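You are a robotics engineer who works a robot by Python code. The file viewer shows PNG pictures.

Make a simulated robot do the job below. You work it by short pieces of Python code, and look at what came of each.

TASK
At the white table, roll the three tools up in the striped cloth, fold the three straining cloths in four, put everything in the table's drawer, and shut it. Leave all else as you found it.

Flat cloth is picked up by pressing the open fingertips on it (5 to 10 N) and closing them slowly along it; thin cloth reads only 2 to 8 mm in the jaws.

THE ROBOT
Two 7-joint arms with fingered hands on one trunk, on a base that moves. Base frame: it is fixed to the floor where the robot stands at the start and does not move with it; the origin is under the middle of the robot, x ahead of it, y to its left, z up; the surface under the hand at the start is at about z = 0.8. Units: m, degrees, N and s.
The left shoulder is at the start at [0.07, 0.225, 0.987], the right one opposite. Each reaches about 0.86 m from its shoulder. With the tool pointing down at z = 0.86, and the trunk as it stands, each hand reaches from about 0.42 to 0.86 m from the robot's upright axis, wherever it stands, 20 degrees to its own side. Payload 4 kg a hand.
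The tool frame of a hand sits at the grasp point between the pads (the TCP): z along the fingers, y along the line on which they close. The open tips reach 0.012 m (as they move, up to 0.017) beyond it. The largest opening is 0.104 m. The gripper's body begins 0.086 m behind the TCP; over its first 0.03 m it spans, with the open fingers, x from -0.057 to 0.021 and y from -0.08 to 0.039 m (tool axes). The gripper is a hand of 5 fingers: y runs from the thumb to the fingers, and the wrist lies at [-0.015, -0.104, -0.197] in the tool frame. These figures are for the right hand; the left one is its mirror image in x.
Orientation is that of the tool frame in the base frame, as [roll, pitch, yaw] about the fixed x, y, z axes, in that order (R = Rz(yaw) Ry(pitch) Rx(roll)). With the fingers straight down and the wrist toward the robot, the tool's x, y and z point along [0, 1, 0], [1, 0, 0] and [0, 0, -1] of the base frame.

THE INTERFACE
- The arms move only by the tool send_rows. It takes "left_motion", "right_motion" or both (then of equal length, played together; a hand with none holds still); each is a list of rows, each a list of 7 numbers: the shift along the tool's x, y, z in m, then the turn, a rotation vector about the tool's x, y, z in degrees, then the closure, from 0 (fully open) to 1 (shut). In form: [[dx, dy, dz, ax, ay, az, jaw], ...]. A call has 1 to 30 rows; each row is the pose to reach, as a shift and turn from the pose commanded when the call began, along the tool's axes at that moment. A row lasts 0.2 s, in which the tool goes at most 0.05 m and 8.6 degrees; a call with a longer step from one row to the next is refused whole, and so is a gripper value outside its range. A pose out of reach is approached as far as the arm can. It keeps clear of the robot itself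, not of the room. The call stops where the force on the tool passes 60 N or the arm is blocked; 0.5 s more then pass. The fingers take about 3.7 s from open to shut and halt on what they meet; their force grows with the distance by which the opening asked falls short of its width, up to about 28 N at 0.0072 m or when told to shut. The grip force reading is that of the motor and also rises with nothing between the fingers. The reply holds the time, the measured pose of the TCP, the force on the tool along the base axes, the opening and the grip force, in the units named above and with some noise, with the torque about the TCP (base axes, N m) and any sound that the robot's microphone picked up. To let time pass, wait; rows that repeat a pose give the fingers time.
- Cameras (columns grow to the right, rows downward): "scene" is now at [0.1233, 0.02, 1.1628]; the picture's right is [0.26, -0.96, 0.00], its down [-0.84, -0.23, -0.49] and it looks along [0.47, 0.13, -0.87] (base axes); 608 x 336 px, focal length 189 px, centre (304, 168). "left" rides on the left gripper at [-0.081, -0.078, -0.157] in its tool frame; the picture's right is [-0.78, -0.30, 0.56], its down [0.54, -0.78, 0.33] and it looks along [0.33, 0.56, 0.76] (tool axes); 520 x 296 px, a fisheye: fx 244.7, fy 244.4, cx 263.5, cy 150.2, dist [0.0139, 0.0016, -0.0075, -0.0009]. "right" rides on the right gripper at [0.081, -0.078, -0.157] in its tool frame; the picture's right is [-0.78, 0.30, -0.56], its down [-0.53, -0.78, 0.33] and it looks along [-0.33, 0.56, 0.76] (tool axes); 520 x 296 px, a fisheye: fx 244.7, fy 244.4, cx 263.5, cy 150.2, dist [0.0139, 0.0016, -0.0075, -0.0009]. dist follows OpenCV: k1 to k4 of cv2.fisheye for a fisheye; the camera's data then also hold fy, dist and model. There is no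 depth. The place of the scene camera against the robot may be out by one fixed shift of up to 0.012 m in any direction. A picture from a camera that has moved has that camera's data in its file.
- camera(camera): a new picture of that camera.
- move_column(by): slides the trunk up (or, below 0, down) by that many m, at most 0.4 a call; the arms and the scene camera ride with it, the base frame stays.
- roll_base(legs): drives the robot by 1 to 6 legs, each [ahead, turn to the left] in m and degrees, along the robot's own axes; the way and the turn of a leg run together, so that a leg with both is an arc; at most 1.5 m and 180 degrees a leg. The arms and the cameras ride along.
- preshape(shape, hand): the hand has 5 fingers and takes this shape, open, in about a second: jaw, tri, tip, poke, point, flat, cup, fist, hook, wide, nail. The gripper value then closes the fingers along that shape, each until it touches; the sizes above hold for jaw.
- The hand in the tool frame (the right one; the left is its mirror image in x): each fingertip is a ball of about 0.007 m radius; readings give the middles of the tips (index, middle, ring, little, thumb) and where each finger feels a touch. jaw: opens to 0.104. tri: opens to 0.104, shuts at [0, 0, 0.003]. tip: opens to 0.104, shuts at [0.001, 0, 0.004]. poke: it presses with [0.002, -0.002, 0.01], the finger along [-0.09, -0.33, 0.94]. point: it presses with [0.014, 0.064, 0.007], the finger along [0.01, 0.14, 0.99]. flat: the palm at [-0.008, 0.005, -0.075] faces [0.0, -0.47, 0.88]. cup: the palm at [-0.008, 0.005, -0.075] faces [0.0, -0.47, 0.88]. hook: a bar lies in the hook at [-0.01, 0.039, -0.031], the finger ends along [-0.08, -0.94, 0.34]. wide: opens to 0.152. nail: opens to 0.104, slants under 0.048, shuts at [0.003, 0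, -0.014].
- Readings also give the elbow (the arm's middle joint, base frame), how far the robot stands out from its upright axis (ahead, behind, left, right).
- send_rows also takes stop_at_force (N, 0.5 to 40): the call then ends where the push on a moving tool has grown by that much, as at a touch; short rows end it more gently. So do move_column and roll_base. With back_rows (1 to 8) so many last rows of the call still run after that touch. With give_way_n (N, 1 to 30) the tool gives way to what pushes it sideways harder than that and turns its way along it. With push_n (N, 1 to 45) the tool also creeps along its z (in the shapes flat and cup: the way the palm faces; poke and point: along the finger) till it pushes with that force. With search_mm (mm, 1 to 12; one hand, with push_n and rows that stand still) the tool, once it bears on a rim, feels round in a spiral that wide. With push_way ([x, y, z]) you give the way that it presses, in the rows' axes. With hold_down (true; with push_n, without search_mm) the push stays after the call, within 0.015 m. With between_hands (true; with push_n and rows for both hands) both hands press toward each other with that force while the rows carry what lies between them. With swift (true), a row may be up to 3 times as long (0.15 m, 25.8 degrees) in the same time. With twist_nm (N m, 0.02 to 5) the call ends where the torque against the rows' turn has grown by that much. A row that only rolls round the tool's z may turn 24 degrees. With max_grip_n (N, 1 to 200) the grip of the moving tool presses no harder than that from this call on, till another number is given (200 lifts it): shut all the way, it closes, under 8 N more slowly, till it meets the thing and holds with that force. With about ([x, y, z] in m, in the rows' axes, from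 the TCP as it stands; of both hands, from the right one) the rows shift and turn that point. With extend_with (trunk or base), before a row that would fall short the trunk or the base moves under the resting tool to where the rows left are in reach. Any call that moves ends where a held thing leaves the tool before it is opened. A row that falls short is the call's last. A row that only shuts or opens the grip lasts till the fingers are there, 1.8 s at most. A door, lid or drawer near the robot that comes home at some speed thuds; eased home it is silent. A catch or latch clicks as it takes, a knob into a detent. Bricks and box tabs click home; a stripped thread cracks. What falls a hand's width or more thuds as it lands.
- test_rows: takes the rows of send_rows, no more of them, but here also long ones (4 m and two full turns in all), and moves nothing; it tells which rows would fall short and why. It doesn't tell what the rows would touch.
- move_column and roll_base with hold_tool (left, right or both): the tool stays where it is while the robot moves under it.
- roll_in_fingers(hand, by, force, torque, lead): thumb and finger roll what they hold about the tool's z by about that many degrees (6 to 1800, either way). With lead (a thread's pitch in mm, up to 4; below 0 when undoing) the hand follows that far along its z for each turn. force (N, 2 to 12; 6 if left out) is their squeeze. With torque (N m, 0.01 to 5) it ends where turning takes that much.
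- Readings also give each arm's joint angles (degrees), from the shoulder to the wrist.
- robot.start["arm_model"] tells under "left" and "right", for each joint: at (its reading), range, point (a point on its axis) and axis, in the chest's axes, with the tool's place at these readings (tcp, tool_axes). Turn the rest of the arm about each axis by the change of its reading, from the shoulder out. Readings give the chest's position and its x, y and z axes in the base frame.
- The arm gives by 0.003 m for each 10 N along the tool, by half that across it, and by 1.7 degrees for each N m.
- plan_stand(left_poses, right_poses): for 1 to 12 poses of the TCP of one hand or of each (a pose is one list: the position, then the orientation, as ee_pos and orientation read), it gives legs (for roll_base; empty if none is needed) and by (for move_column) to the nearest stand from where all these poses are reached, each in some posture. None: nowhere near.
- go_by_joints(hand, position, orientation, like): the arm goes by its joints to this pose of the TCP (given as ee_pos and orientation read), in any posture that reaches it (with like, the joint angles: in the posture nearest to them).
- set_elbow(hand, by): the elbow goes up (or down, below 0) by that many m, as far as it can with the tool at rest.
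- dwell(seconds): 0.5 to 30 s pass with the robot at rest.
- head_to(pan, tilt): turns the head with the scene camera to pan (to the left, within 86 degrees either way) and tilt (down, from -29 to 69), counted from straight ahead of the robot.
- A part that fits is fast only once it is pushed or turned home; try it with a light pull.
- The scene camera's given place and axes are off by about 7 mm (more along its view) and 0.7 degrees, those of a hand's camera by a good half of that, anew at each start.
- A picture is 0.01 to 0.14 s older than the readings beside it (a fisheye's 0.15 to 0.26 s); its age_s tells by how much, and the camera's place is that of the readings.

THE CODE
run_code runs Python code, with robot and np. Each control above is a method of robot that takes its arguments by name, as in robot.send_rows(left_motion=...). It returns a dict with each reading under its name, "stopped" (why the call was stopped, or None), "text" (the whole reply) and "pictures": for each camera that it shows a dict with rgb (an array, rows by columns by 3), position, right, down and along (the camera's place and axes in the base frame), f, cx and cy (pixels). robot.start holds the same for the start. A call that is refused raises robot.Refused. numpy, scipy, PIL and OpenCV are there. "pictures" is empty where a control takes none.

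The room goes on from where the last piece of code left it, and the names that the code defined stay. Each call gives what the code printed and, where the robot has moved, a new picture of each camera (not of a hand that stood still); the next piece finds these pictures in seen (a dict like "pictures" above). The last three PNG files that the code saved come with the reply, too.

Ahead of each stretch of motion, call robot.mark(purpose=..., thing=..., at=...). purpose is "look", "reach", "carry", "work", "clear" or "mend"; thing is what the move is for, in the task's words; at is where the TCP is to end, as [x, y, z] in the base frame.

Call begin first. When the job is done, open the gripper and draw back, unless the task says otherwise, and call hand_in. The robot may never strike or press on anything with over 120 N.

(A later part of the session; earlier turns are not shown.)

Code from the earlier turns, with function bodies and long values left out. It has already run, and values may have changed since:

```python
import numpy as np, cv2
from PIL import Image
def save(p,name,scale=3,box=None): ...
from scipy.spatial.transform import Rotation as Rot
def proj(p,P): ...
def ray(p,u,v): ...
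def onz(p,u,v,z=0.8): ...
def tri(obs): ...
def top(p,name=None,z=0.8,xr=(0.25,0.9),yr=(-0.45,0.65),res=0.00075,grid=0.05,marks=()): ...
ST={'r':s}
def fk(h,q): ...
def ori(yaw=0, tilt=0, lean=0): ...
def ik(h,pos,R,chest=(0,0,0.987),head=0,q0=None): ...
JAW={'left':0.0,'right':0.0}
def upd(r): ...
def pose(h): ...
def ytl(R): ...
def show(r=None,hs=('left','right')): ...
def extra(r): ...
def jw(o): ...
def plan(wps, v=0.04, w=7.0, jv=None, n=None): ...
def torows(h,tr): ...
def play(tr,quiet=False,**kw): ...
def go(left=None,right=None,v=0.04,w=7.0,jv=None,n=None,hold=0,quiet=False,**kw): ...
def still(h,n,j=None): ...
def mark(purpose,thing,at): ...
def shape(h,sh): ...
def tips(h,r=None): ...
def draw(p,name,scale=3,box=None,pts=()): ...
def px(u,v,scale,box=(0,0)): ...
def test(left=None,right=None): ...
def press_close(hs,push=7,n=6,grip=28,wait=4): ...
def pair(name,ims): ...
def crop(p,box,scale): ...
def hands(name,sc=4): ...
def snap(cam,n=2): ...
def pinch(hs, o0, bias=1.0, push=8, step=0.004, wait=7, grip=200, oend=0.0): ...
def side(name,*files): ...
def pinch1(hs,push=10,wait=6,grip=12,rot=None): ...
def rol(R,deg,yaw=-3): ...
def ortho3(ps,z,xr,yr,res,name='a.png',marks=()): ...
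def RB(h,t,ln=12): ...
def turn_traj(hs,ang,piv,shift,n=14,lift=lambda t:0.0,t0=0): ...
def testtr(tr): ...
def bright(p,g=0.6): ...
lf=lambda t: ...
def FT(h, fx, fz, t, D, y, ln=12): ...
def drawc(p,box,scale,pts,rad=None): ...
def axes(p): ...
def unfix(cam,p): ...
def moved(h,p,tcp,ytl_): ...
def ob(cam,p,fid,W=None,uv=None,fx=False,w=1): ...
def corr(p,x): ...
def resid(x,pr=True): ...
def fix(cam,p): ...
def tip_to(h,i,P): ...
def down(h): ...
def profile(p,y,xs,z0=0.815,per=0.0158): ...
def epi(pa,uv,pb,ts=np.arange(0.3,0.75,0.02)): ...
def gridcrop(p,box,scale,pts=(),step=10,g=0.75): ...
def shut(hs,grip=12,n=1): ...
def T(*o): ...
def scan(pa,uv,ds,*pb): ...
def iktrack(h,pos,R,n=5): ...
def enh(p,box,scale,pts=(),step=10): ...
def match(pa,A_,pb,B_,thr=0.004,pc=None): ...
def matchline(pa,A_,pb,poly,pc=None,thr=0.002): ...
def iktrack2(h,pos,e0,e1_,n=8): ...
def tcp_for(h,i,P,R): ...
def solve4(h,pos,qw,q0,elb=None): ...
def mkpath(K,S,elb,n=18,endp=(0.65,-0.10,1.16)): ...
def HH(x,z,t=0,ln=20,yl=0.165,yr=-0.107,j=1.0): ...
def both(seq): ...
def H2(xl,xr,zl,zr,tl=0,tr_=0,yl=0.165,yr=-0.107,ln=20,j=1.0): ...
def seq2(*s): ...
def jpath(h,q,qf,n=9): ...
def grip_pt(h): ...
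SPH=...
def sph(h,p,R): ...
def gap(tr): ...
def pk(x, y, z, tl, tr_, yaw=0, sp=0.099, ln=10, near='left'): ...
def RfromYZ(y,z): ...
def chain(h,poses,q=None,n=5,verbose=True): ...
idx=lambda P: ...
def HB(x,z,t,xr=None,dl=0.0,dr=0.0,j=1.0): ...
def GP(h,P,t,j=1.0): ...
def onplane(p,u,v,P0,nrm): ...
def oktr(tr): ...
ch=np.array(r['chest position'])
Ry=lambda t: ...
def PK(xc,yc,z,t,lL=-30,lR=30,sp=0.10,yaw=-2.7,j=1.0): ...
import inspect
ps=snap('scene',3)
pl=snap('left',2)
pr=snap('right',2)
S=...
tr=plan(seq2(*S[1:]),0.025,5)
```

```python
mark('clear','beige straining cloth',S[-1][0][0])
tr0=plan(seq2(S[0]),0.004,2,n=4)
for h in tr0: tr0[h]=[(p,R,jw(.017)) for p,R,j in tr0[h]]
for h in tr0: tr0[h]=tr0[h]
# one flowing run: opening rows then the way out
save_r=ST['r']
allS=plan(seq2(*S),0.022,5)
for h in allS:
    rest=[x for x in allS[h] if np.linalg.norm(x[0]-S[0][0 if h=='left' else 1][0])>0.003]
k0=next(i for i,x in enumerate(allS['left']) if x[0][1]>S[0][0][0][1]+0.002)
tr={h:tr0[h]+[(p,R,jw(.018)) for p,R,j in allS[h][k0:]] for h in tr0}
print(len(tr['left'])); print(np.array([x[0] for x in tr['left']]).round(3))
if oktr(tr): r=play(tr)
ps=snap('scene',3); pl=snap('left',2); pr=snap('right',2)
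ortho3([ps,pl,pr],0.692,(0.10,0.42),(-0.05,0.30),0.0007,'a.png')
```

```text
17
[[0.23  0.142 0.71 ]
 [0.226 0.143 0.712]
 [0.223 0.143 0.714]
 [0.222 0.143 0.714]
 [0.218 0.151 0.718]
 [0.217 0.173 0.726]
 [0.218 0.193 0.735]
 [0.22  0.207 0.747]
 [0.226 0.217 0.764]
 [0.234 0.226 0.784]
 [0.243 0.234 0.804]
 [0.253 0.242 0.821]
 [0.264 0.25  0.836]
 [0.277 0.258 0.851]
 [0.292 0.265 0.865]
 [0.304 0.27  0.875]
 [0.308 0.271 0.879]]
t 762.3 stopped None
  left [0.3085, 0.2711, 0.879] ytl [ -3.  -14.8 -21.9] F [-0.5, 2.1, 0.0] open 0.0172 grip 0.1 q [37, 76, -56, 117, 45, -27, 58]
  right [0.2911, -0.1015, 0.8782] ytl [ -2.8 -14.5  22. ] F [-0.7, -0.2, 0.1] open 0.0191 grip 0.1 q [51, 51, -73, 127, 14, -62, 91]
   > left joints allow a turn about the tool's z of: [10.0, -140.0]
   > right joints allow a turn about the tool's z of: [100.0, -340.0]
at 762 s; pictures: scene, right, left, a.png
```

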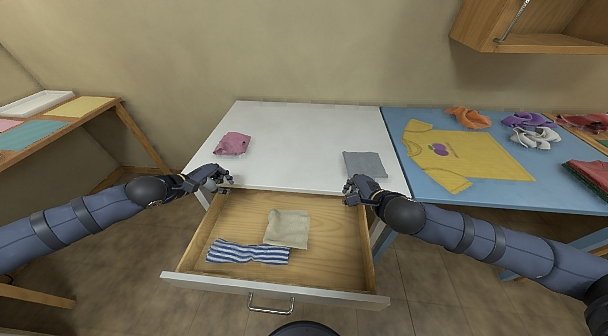

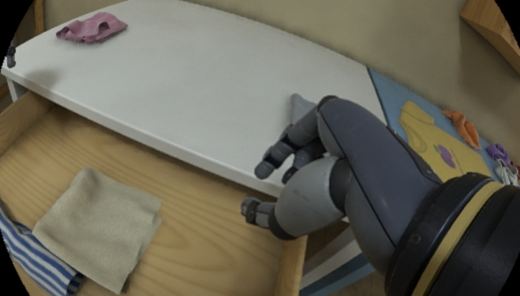

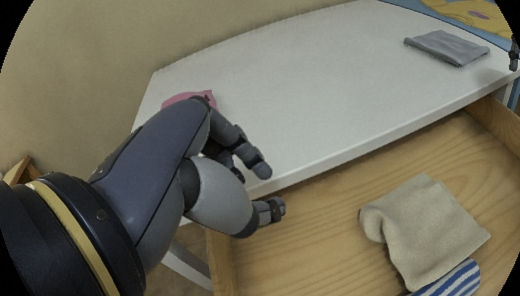

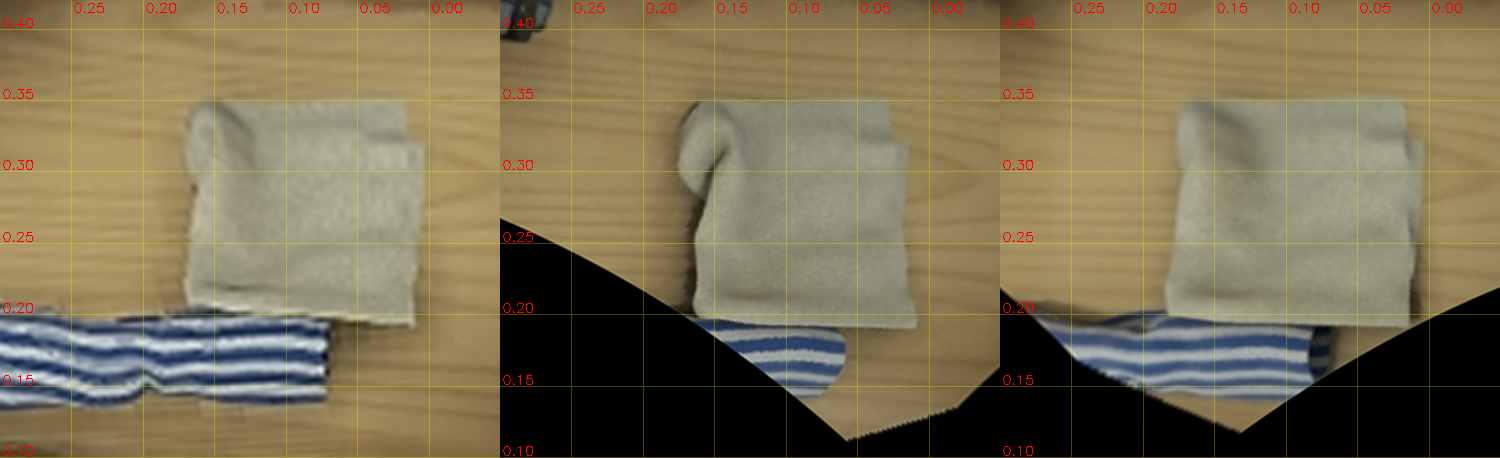

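```python
ortho3([ps,pl,pr],0.808,(0.33,0.75),(0.22,0.54),0.0007,'a.png')
ortho3([ps,pl,pr],0.806,(0.33,0.65),(-0.37,-0.05),0.0007,'b.png')
save(pr,'c.png',8,(50,0,140,60))
import os,glob
print(os.listdir('.')[:60])
```

```text
['now.json', '.link', 'r.png', '.new', 'a.png', '.mark', 'c.png', 's.png', '.shown', 'l.png', 'printed.txt', 'pics', 'b.png']
at 762 s; pictures: a.png, b.png, c.png
```

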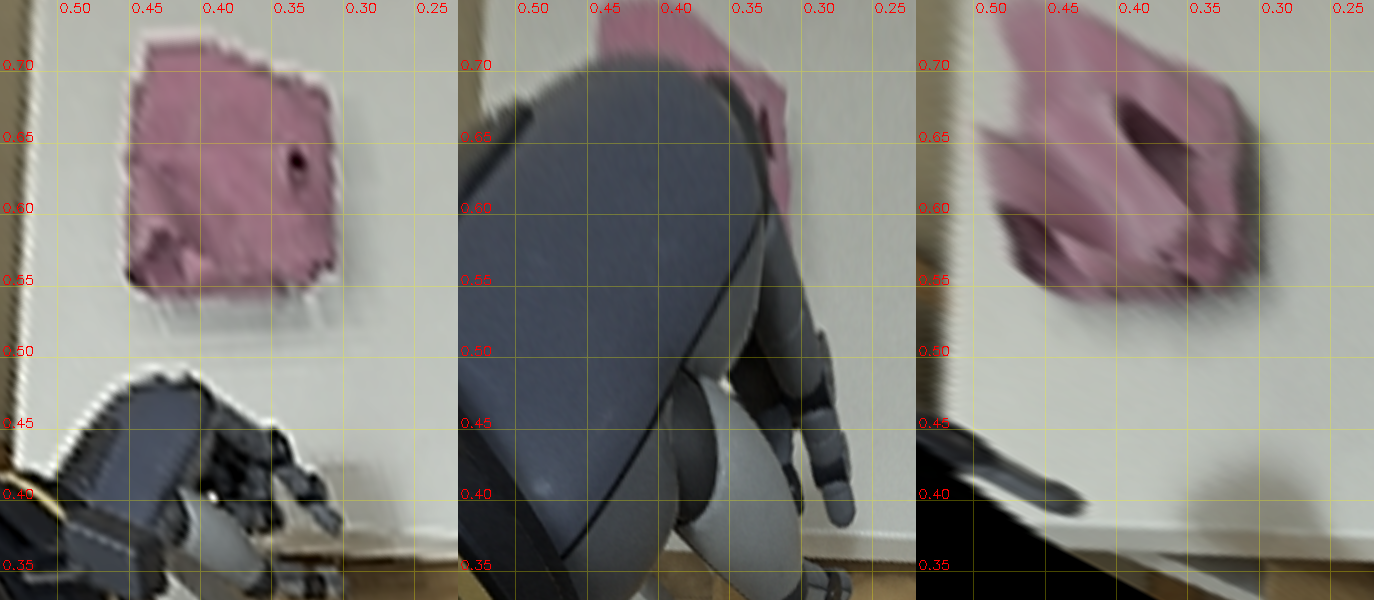

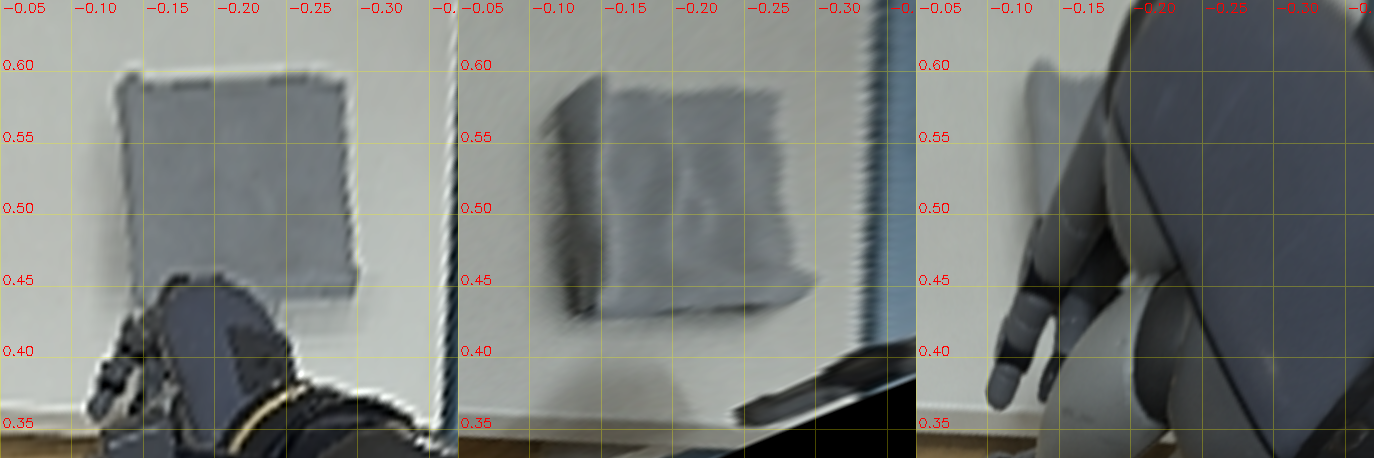

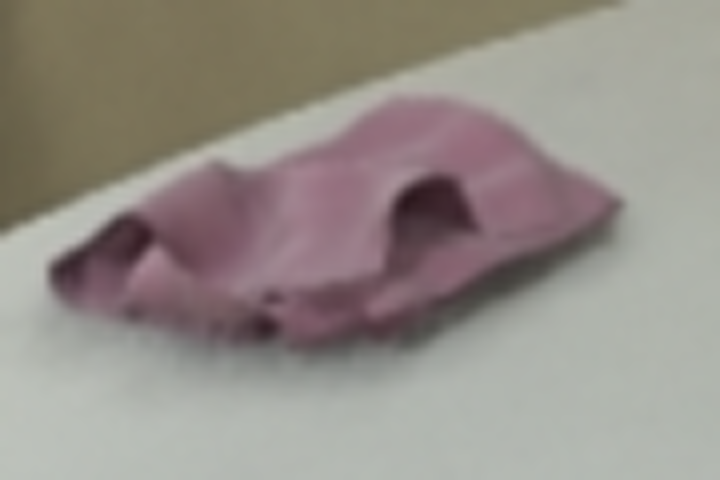

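```python
fs=sorted(glob.glob('pics/*'),key=os.path.getmtime); print(len(fs)); print(fs[-70:])
print(open('printed.txt').read()[-500:])
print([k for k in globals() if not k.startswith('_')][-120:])
```

```text
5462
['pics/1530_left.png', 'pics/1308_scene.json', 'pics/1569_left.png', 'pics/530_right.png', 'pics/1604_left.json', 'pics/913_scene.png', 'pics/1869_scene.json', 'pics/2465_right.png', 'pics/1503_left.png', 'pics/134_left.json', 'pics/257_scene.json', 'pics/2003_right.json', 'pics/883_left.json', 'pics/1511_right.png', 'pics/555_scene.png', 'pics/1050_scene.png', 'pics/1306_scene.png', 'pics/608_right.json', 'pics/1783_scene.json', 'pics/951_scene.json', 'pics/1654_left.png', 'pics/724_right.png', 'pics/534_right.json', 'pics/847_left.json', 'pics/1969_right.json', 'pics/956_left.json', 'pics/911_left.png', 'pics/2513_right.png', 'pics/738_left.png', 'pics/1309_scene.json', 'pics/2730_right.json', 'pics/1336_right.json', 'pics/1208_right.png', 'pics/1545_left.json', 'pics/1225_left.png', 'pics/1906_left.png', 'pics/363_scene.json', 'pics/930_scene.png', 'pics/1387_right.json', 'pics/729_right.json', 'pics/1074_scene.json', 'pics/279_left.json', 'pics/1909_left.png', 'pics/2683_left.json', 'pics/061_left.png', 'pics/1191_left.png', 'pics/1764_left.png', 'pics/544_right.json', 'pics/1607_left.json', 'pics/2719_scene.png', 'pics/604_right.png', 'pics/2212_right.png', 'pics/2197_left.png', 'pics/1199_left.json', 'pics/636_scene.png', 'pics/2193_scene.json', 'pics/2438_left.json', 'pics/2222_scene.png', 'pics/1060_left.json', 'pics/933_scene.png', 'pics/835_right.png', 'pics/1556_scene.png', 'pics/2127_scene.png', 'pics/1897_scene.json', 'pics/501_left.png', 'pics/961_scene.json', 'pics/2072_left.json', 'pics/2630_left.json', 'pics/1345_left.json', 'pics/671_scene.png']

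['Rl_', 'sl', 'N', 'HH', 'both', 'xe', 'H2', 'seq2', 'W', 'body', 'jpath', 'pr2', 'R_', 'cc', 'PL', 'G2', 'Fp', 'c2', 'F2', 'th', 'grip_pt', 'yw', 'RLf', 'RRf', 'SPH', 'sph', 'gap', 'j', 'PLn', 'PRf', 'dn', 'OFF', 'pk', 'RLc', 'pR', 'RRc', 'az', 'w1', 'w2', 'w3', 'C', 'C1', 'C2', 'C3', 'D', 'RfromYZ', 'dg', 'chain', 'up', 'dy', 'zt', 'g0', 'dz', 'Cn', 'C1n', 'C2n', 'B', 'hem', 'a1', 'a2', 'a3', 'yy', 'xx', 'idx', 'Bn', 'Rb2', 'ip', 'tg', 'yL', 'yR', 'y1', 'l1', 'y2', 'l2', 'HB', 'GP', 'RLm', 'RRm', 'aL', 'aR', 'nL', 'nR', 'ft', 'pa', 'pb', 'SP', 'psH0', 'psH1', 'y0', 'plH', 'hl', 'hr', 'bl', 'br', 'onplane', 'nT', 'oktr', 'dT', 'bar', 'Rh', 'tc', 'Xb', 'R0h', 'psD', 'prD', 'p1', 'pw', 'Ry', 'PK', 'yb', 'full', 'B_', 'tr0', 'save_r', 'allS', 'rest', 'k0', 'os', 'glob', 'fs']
at 762 s; pictures: none, as the robot has not moved
```

```python
import json
sc=sorted([(int(os.path.basename(f).split('_')[0]),f) for f in glob.glob('pics/*_scene.png')])
print(open(sc[-1][1].replace('.png','.json')).read()[:400])
sel=[];last=None
for n,f in sc:
    if n<2150: continue
    im=np.array(Image.open(f).convert('RGB'))
    b=cv2.GaussianBlur(im,(0,0),2).astype(float)
    if last is None or (np.abs(b-last).max(2)>25).sum()>60: sel.append((n,im)); last=b
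print(len(sel),[n for n,_ in sel])
sel=sel[-30:]
tiles=[]
for n,im in sel:
    t=np.ascontiguousarray(im[70:300,150:460]); cv2.putText(t,str(n),(3,14),cv2.FONT_HERSHEY_SIMPLEX,0.5,(255,0,0),1); tiles.append(t)
while len(tiles)%5: tiles.append(np.zeros_like(tiles[0]))
Image.fromarray(np.vstack([np.hstack(tiles[i:i+5]) for i in range(0,len(tiles),5)])).save('a.png')
```

```text
{"position": [-0.0734, 0.0048, 1.3564], "right": [0.0531, -0.9986, 0.0], "down": [-0.7069, -0.0376, -0.7063], "along": [0.7053, 0.0375, -0.7079], "f": 188.6, "cx": 304.0, "cy": 168.0, "age_s": 0.025}
29 [2162, 2200, 2221, 2242, 2262, 2284, 2305, 2321, 2339, 2364, 2382, 2423, 2450, 2479, 2482, 2513, 2520, 2523, 2546, 2596, 2609, 2621, 2640, 2665, 2680, 2691, 2702, 2717, 2736]
at 762 s; pictures: a.png
```

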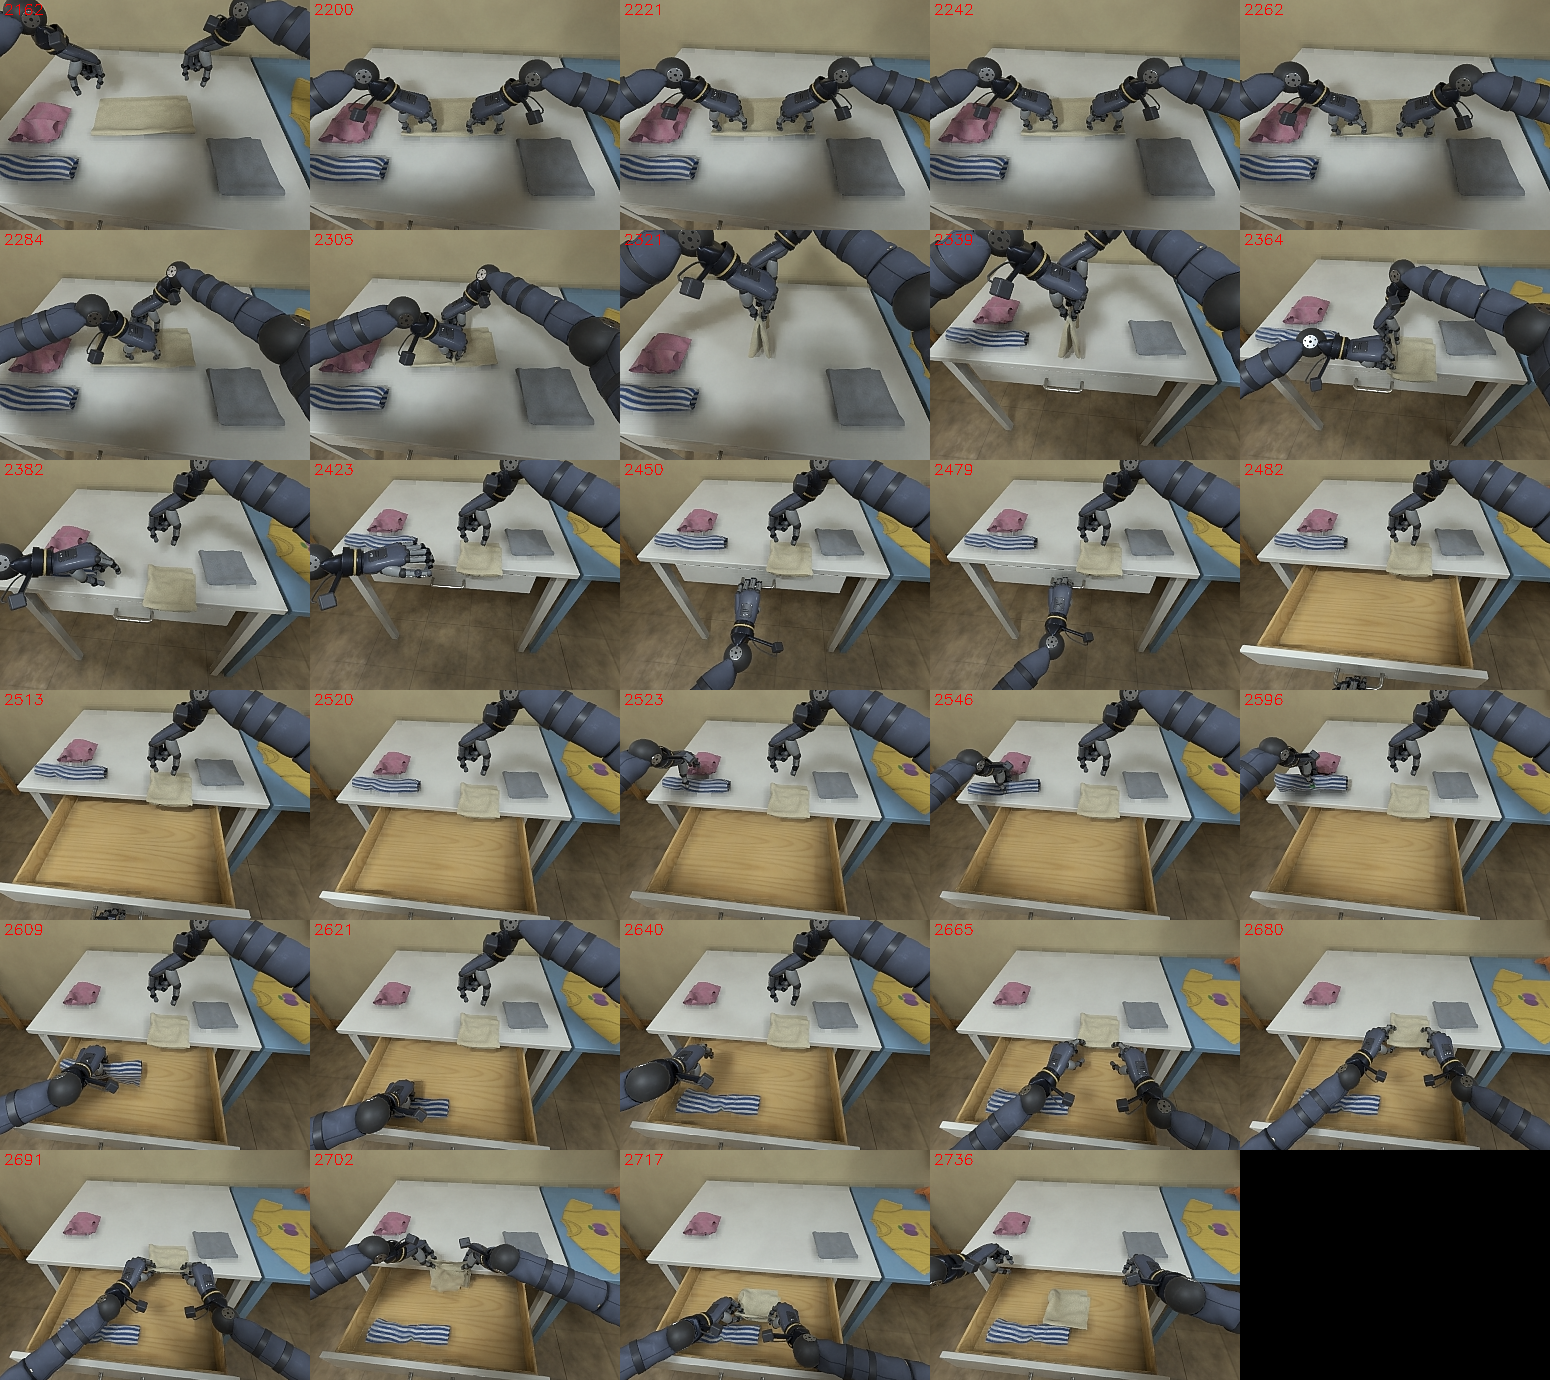

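```python
def loadp(n,cam):
    c=sorted([(abs(int(os.path.basename(f).split('_')[0])-n),f) for f in glob.glob('pics/*_%s.png'%cam) if int(os.path.basename(f).split('_')[0])>=n])[0][1]
    p=json.load(open(c.replace('.png','.json'))); p['rgb']=np.array(Image.open(c).convert('RGB'))
    for k in ('position','right','down','along'): p[k]=np.array(p[k])
    return fix(cam,p)
P_=[loadp(n,'scene') for n in (2162,2200,2221,2242,2262,2284)]
ortho3(P_[:3],0.803,(0.48,0.80),(-0.12,0.30),0.0008,'a.png')
ortho3(P_[3:],0.803,(0.48,0.80),(-0.12,0.30),0.0008,'b.png')
L_=[loadp(n,'left')['rgb'] for n in (2200,2221,2242,2262,2284,2305)]
Image.fromarray(np.vstack([np.hstack(L_[:3]),np.hstack(L_[3:])])).save('c.png')
```

```text
at 762 s; pictures: a.png, b.png, c.png
```

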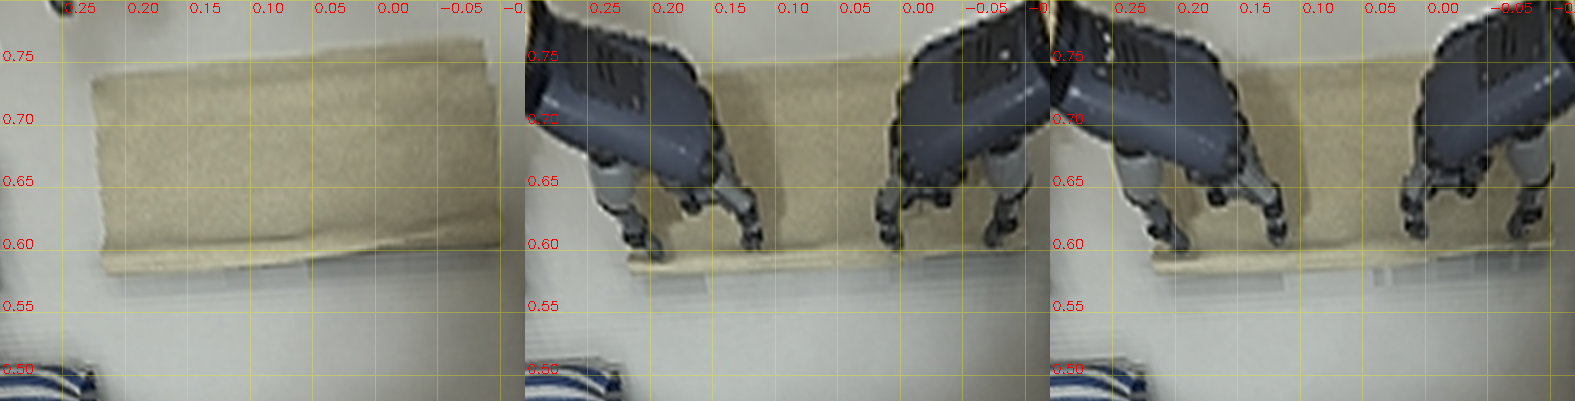

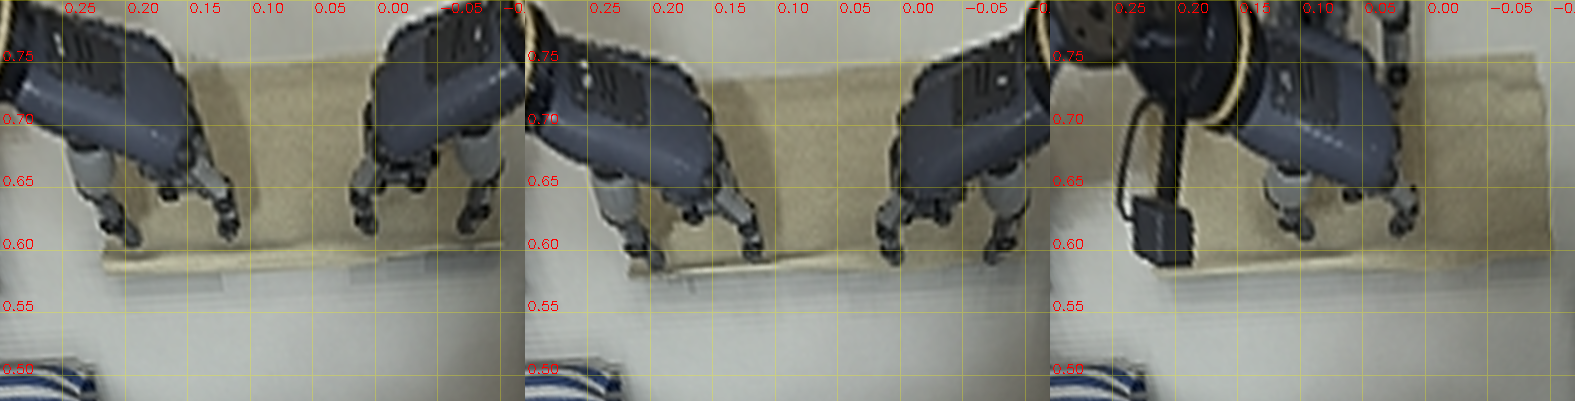

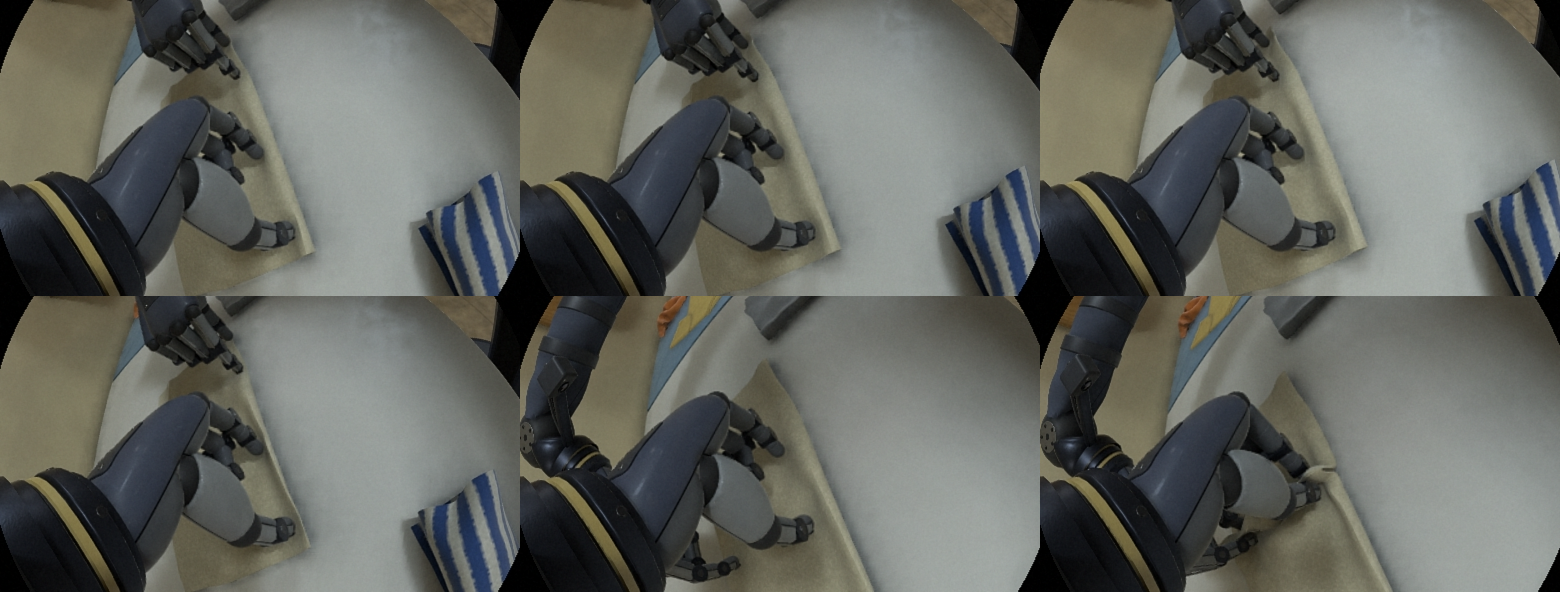

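```python
def avgp(n0,n1,cam):
    fs=[f for f in glob.glob('pics/*_%s.png'%cam) if n0<=int(os.path.basename(f).split('_')[0])<n1]
    p=loadp(n0,cam); p['rgb']=np.mean([np.array(Image.open(f).convert('RGB')).astype(float) for f in fs],0).astype(np.uint8); return p
A_=[avgp(2162,2200,'scene'),avgp(2284,2305,'scene')]
ortho3(A_,0.803,(0.56,0.79),(-0.13,0.05),0.0003,'a.png')
A_=[avgp(2162,2200,'left'),avgp(2242,2262,'left'),avgp(2262,2284,'left'),avgp(2284,2305,'left')]
ortho3(A_,0.803,(0.55,0.79),(0.10,0.27),0.00045,'b.png')
A_=[avgp(2162,2200,'right'),avgp(2242,2262,'right'),avgp(2262,2284,'right'),avgp(2284,2305,'right')]
ortho3(A_,0.803,(0.55,0.79),(-0.13,0.04),0.00045,'c.png')
```

```text
at 762 s; pictures: a.png, b.png, c.png
```

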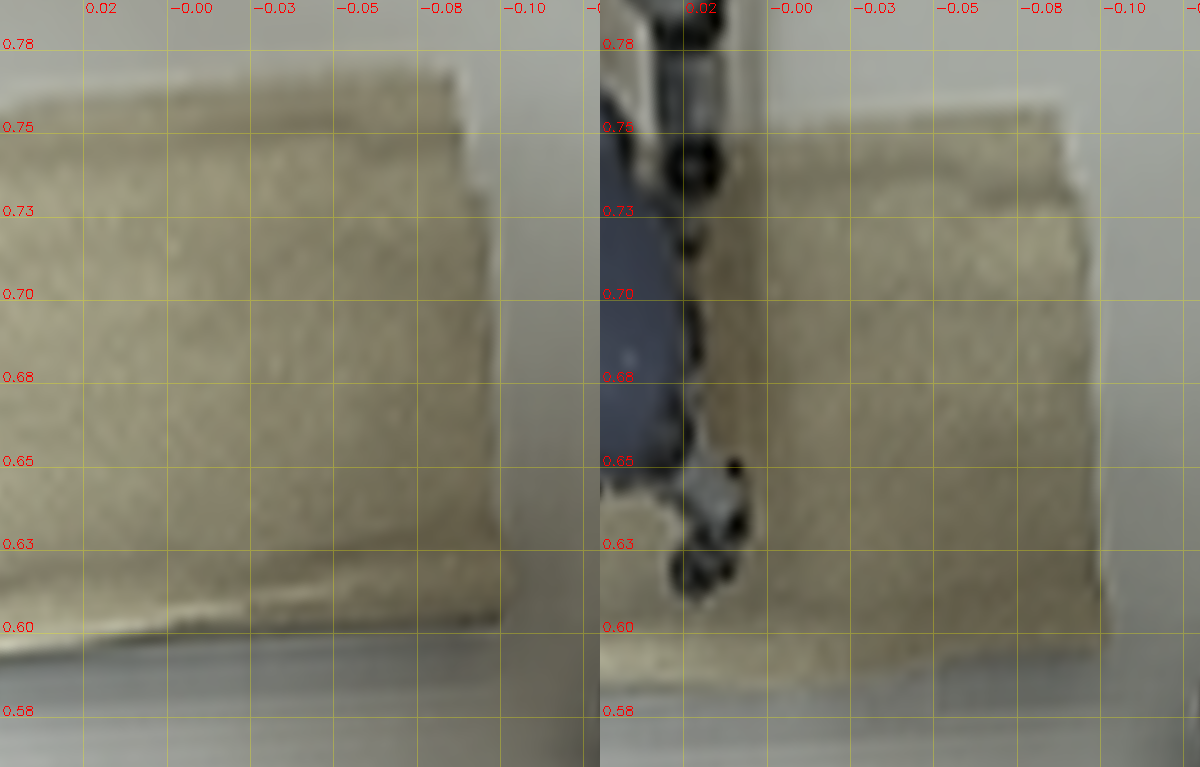

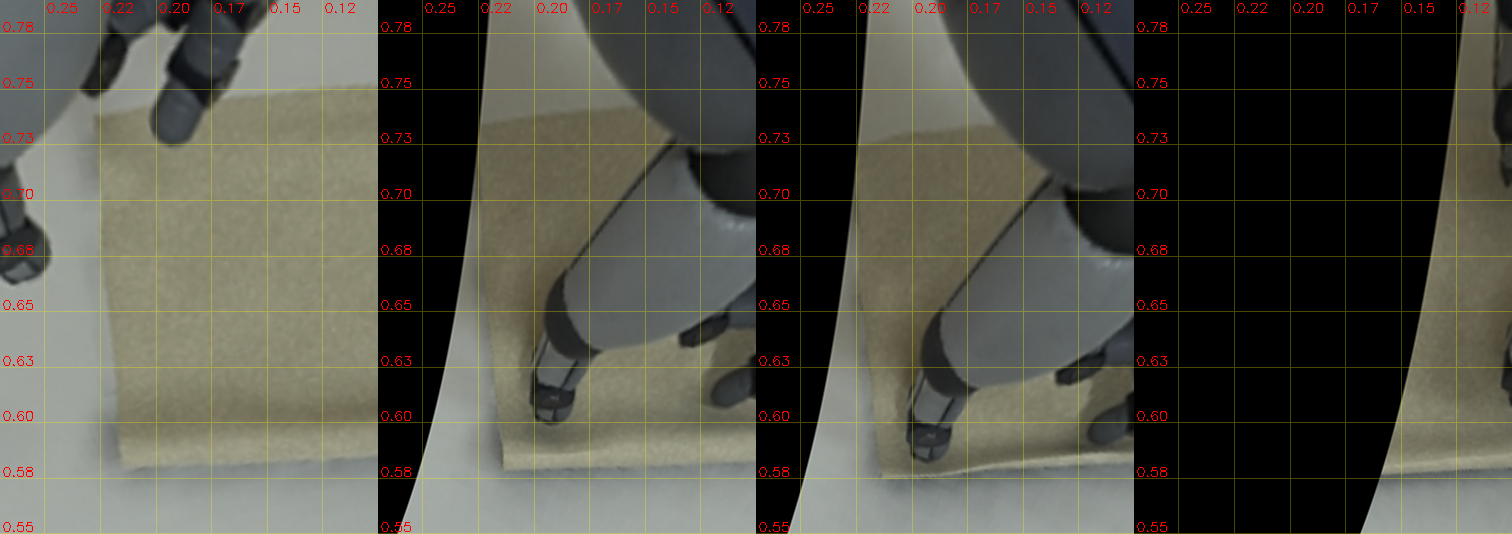

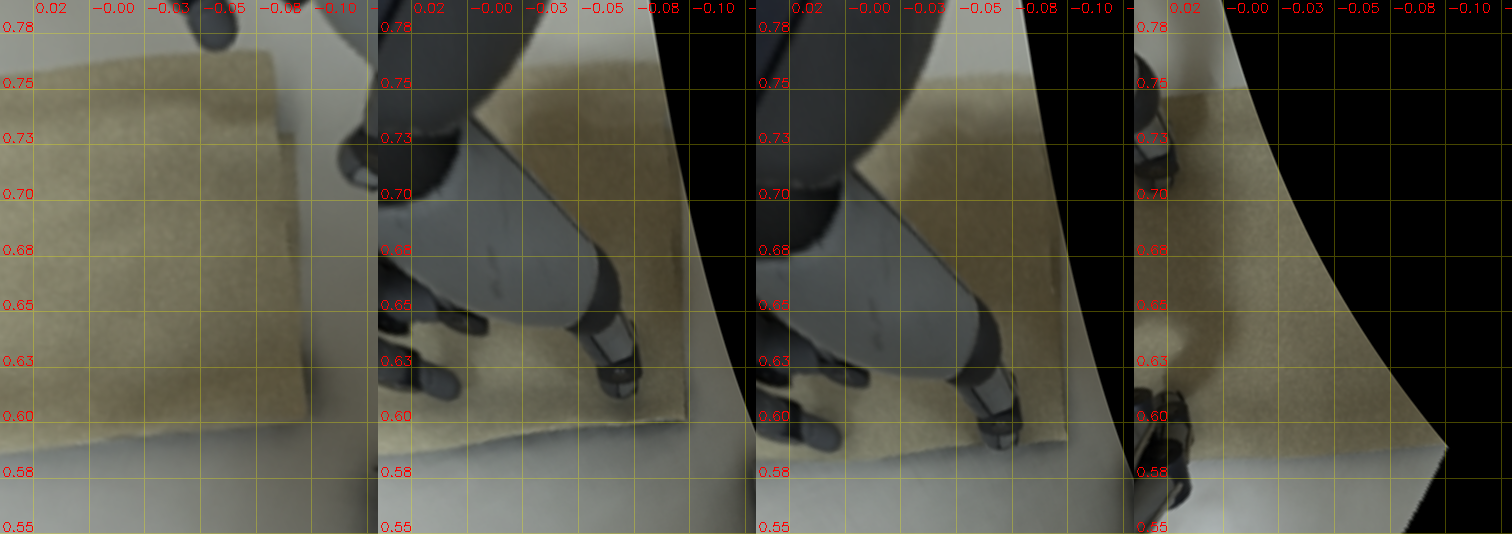

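```python
print(SPH.round(3)); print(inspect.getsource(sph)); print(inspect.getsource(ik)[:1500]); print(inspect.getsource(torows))
for h in ('left','right'): print(h,ST['r'][h+'_fingertips'])
ps=snap('scene',4)
ortho3([ps],0.757,(0.0,0.42),(-0.26,0.45),0.0006,'a.png')
```

```text
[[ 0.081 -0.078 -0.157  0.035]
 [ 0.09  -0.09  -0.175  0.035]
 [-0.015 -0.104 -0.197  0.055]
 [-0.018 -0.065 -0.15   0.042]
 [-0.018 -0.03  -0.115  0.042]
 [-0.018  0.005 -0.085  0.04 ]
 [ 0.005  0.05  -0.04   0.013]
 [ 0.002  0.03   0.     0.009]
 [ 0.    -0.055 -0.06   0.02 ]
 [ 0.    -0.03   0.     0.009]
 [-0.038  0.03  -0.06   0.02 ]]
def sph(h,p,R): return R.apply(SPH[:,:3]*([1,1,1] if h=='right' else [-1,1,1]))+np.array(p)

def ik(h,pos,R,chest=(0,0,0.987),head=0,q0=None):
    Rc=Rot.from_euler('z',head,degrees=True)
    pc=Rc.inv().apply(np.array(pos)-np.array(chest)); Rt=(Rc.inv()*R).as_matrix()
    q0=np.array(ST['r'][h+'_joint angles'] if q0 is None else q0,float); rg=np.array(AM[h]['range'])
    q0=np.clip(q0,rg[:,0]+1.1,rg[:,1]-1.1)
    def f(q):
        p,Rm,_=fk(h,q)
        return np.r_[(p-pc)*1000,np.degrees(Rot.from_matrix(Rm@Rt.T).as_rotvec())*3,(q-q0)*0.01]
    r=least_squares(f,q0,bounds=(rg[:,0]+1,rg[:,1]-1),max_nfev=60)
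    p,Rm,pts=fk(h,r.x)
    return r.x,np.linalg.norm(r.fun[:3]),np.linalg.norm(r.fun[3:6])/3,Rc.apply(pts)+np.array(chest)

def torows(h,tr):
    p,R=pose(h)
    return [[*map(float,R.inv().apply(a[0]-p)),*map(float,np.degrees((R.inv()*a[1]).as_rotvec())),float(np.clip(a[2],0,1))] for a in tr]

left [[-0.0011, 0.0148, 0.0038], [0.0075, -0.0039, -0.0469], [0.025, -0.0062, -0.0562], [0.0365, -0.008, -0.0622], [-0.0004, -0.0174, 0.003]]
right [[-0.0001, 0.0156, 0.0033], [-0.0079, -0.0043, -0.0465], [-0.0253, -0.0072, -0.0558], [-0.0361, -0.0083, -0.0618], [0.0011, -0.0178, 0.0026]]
at 762 s; pictures: a.png
```

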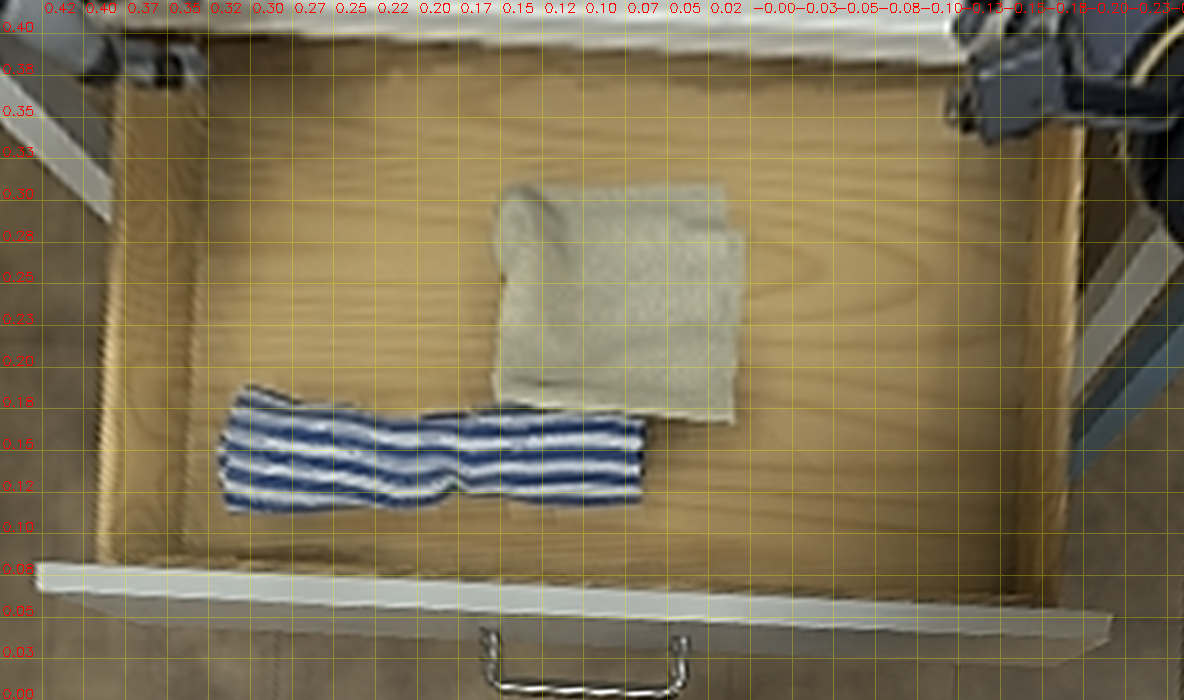

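```python
mark('reach','pink straining cloth',[0.50,0.38,0.83])
r=shape('left','flat'); show(r); print(r['left_fingertips']); print(tips('left').round(3))
print(r['text'][:1500])
```

```text
t 763.2 stopped None
  left [0.3085, 0.2708, 0.8789] ytl [ -3.  -14.8 -22. ] F [-0.4, 2.0, 0.2] open 0.096 grip 0.1 q [37, 76, -56, 117, 45, -27, 58]
  right [0.2911, -0.1013, 0.8781] ytl [ -2.9 -14.5  22.1] F [-0.7, -0.2, 0.0] open 0.0191 grip 0.1 q [51, 51, -73, 127, 14, -62, 91]
[[-0.0114, 0.0928, -0.0198], [0.0109, 0.1043, -0.0161], [0.0315, 0.0895, -0.0153], [0.0557, 0.0668, -0.0285], [-0.0451, 0.0542, -0.0465]]
[[0.392 0.263 0.924]
 [0.407 0.282 0.916]
 [0.396 0.301 0.904]
 [0.375 0.33  0.901]
 [0.344 0.244 0.951]]
t: 763.2
left_ee_pos: [0.3085, 0.2708, 0.8789]
left_orientation: [164.1, 21.2, 81.1]
left_wrist_force: [-0.4, 2.0, 0.2]
left_torque: [-0.07, -0.17, -0.2]
left_opening: 0.096
left_grasp_force: 0.1
left_shape: flat
left_fingertips: [[-0.0114, 0.0928, -0.0198], [0.0109, 0.1043, -0.0161], [0.0315, 0.0895, -0.0153], [0.0557, 0.0668, -0.0285], [-0.0451, 0.0542, -0.0465]]
left_joint angles: [36.8, 76.0, -55.6, 116.6, 44.9, -27.0, 58.4]
left_elbow: [-0.082, 0.5411, 1.087]
right_ee_pos: [0.2911, -0.1013, 0.8781]
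right_orientation: [164.4, -21.4, 92.9]
right_wrist_force: [-0.7, -0.2, 0.0]
right_torque: [-0.21, -0.15, 0.03]
right_opening: 0.0191
right_grasp_force: 0.1
right_shape: tip
right_fingertips: [[-0.0001, 0.0156, 0.0033], [-0.0079, -0.0043, -0.0465], [-0.0253, -0.0072, -0.0558], [-0.0361, -0.0083, -0.0618], [0.0011, -0.0178, 0.0026]]
right_joint angles: [50.8, 51.2, -73.3, 126.9, 13.7, -61.7, 91.3]
right_elbow: [0.026, -0.471, 1.021]
trunk travel left (down, up): [-0.652, 0.288]
robot x, y, heading: [-0.2167, -0.002, 0.3]
stands out: [0.64, 0.27, 0.61, 0.54]
chest position: [-0.2188, -0.0002, 1.1568]
chest axes: [[1.0, -0.0006, -0.0001], [0.0006, 1.0, -0.0001], [0.0001, 0.0001, 1.0]]
head pan, tilt: [3.1, 45.1]
at 763 s; pictures: scene, left
```

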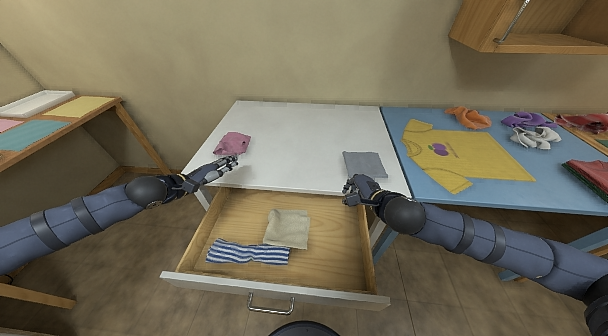

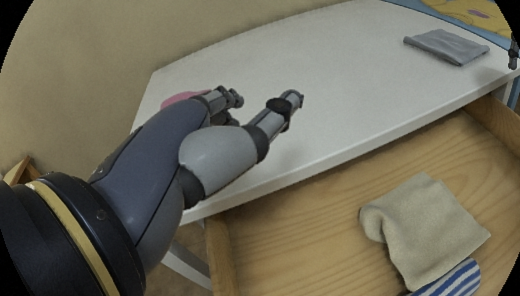

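```python
ftL=np.array(ST['r']['left_fingertips']); nL_=np.cross(ftL[1]-ftL[0],ftL[2]-ftL[0]); nL_/=np.linalg.norm(nL_); nL_*=np.sign(nL_[2])
def flatR(yaw):
    R=ori(yaw,0,0); d=R.apply(nL_); ax=np.cross(d,[0,0,-1]); return Rot.from_rotvec(ax/np.linalg.norm(ax)*np.arcsin(np.linalg.norm(ax)))*R
cL=ftL[:3].mean(0)
def FL(x,y,z,yaw=0): R=flatR(yaw); return (np.array([x,y,z])-R.apply(cL),R,0.0)
print(ytl(flatR(0)), FL(0.598,0.378,0.811)[1].apply(ftL)+FL(0.598,0.378,0.811)[0])
L=[FL(0.555,0.36,0.875,0),FL(0.597,0.378,0.848,0),FL(0.598,0.378,0.822,0)]
Rg=ori(4.5,-1,0)
Rr=[((0.46,-0.195,0.872),ori(2,-5,6),jw(.05)),((0.521,-0.214,0.848),Rg,jw(.066)),((0.522,-0.214,0.824),Rg,jw(.066))]
chain('left',[(a[0],a[1]) for a in L]+[FL(0.40,0.272,0.811,-3)[:2]]); chain('right',[(a[0],a[1]) for a in Rr]+[((0.423,-0.088,0.813),ori(-2.7,-1,0))])
tr=plan(dict(left=L,right=Rr),0.035,6)
if oktr(tr):
    mark('reach','pink and grey straining cloths',L[-1][0])
    r=play(tr)
    r=upd(robot.send_rows(left_motion=still('left',8,0.0),right_motion=still('right',8,JAW['right']),push_n=13,push_way=[0,0,1])); show(r); extra(r)
    for h in ('left','right'): print(tips(h).round(4), r.get(h+'_mean force'))
    ps=snap('scene',3); pl=snap('left',2); pr=snap('right',2)
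    ortho3([ps,pl,pr],0.806,(0.33,0.75),(0.22,0.54),0.0007,'a.png')
    ortho3([ps,pl,pr],0.806,(0.33,0.65),(-0.37,-0.05),0.0007,'b.png')
```

```text
[-0.329 -5.842  6.437] [[0.595 0.356 0.811]
 [0.607 0.379 0.811]
 [0.592 0.399 0.811]
 [0.568 0.422 0.824]
 [0.554 0.32  0.83 ]]
[0.462 0.352 0.847] [-0. -6.  6.] [ 59.  50. -64.  80.  43. -54.  33.] 0.0 0.0 elbow [0.05 0.46 1.05] wrist [0.34 0.35 1.03]
[0.504 0.37  0.82 ] [-0. -6.  6.] [ 61.  42. -64.  63.  47. -47.  24.] 0.0 0.0 elbow [0.08 0.43 1.04] wrist [0.38 0.36 1.01]
[0.505 0.37  0.794] [-0. -6.  6.] [ 59.  41. -65.  60.  46. -43.  24.] 0.0 0.0 elbow [0.08 0.43 1.03] wrist [0.38 0.36 0.98]
[0.306 0.269 0.783] [-3. -6.  6.] [ 40.  59. -64. 114.  20. -62.  59.] 0.0 0.0 elbow [-0.02  0.5   1.02] wrist [0.18 0.27 0.97]
[ 0.46  -0.195  0.872] [ 2. -5.  6.] [ 70.  41. -76.  85.  48. -54.  51.] 0.0 0.0 elbow [ 0.1  -0.43  1.07] wrist [ 0.34 -0.23  1.06]
[ 0.521 -0.214  0.848] [ 4. -1.  0.] [ 73.  30. -78.  60.  56. -52.  32.] 0.0 0.0 elbow [ 0.14 -0.37  1.07] wrist [ 0.41 -0.24  1.04]
[ 0.522 -0.214  0.824] [ 4. -1.  0.] [ 71.  28. -78.  57.  56. -49.  32.] 0.0 0.0 elbow [ 0.14 -0.36  1.06] wrist [ 0.42 -0.24  1.02]
[ 0.423 -0.088  0.813] [-3. -1.  0.] [ 67.  25. -81.  84.  34. -69.  68.] 0.0 0.0 elbow [ 0.13 -0.35  1.04] wrist [ 0.31 -0.1   1.01]
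t 765.7 stopped None
  left [0.5051, 0.3707, 0.7946] ytl [-0.3 -5.9  6.5] F [3.1, 0.1, 2.3] open 0.0 grip 0.1 q [60, 41, -66, 60, 46, -43, 25]
  right [0.5226, -0.214, 0.8246] ytl [ 4.6 -1.3 -0.3] F [0.9, 0.0, 0.7] open 0.0657 grip 0.1 q [72, 28, -80, 58, 56, -48, 32]
   > left joints allow a turn about the tool's z of: [50.0, -80.0]
   > right joints allow a turn about the tool's z of: [70.0, -50.0]
t 767.8 stopped None
  left [0.507, 0.3736, 0.7727] ytl [-0.3 -7.1  6.3] F [1.3, 0.8, 7.0] open 0.0 grip 0.1 q [58, 39, -66, 56, 45, -39, 24]
  right [0.5212, -0.213, 0.8131] ytl [ 4.6 -0.9 -0.1] F [-1.9, -1.0, 12.1] open 0.0452 grip 1.7 q [70, 27, -80, 55, 56, -47, 31]
   > left joints allow a turn about the tool's z of: [40.0, -80.0]
   > right joints allow a turn about the tool's z of: [70.0, -40.0]
[[0.6   0.359 0.809]
 [0.611 0.382 0.808]
 [0.6   0.403 0.812]
 [0.576 0.424 0.823]
 [0.558 0.329 0.821]] [1.19, 0.13, 2.65]
[[ 0.547 -0.211  0.81 ]
 [ 0.517 -0.221  0.867]
 [ 0.515 -0.238  0.874]
 [ 0.515 -0.249  0.88 ]
 [ 0.488 -0.217  0.808]] [-0.19, -1.09, 8.18]
at 768 s; pictures: scene, right, left, a.png, b.png
```

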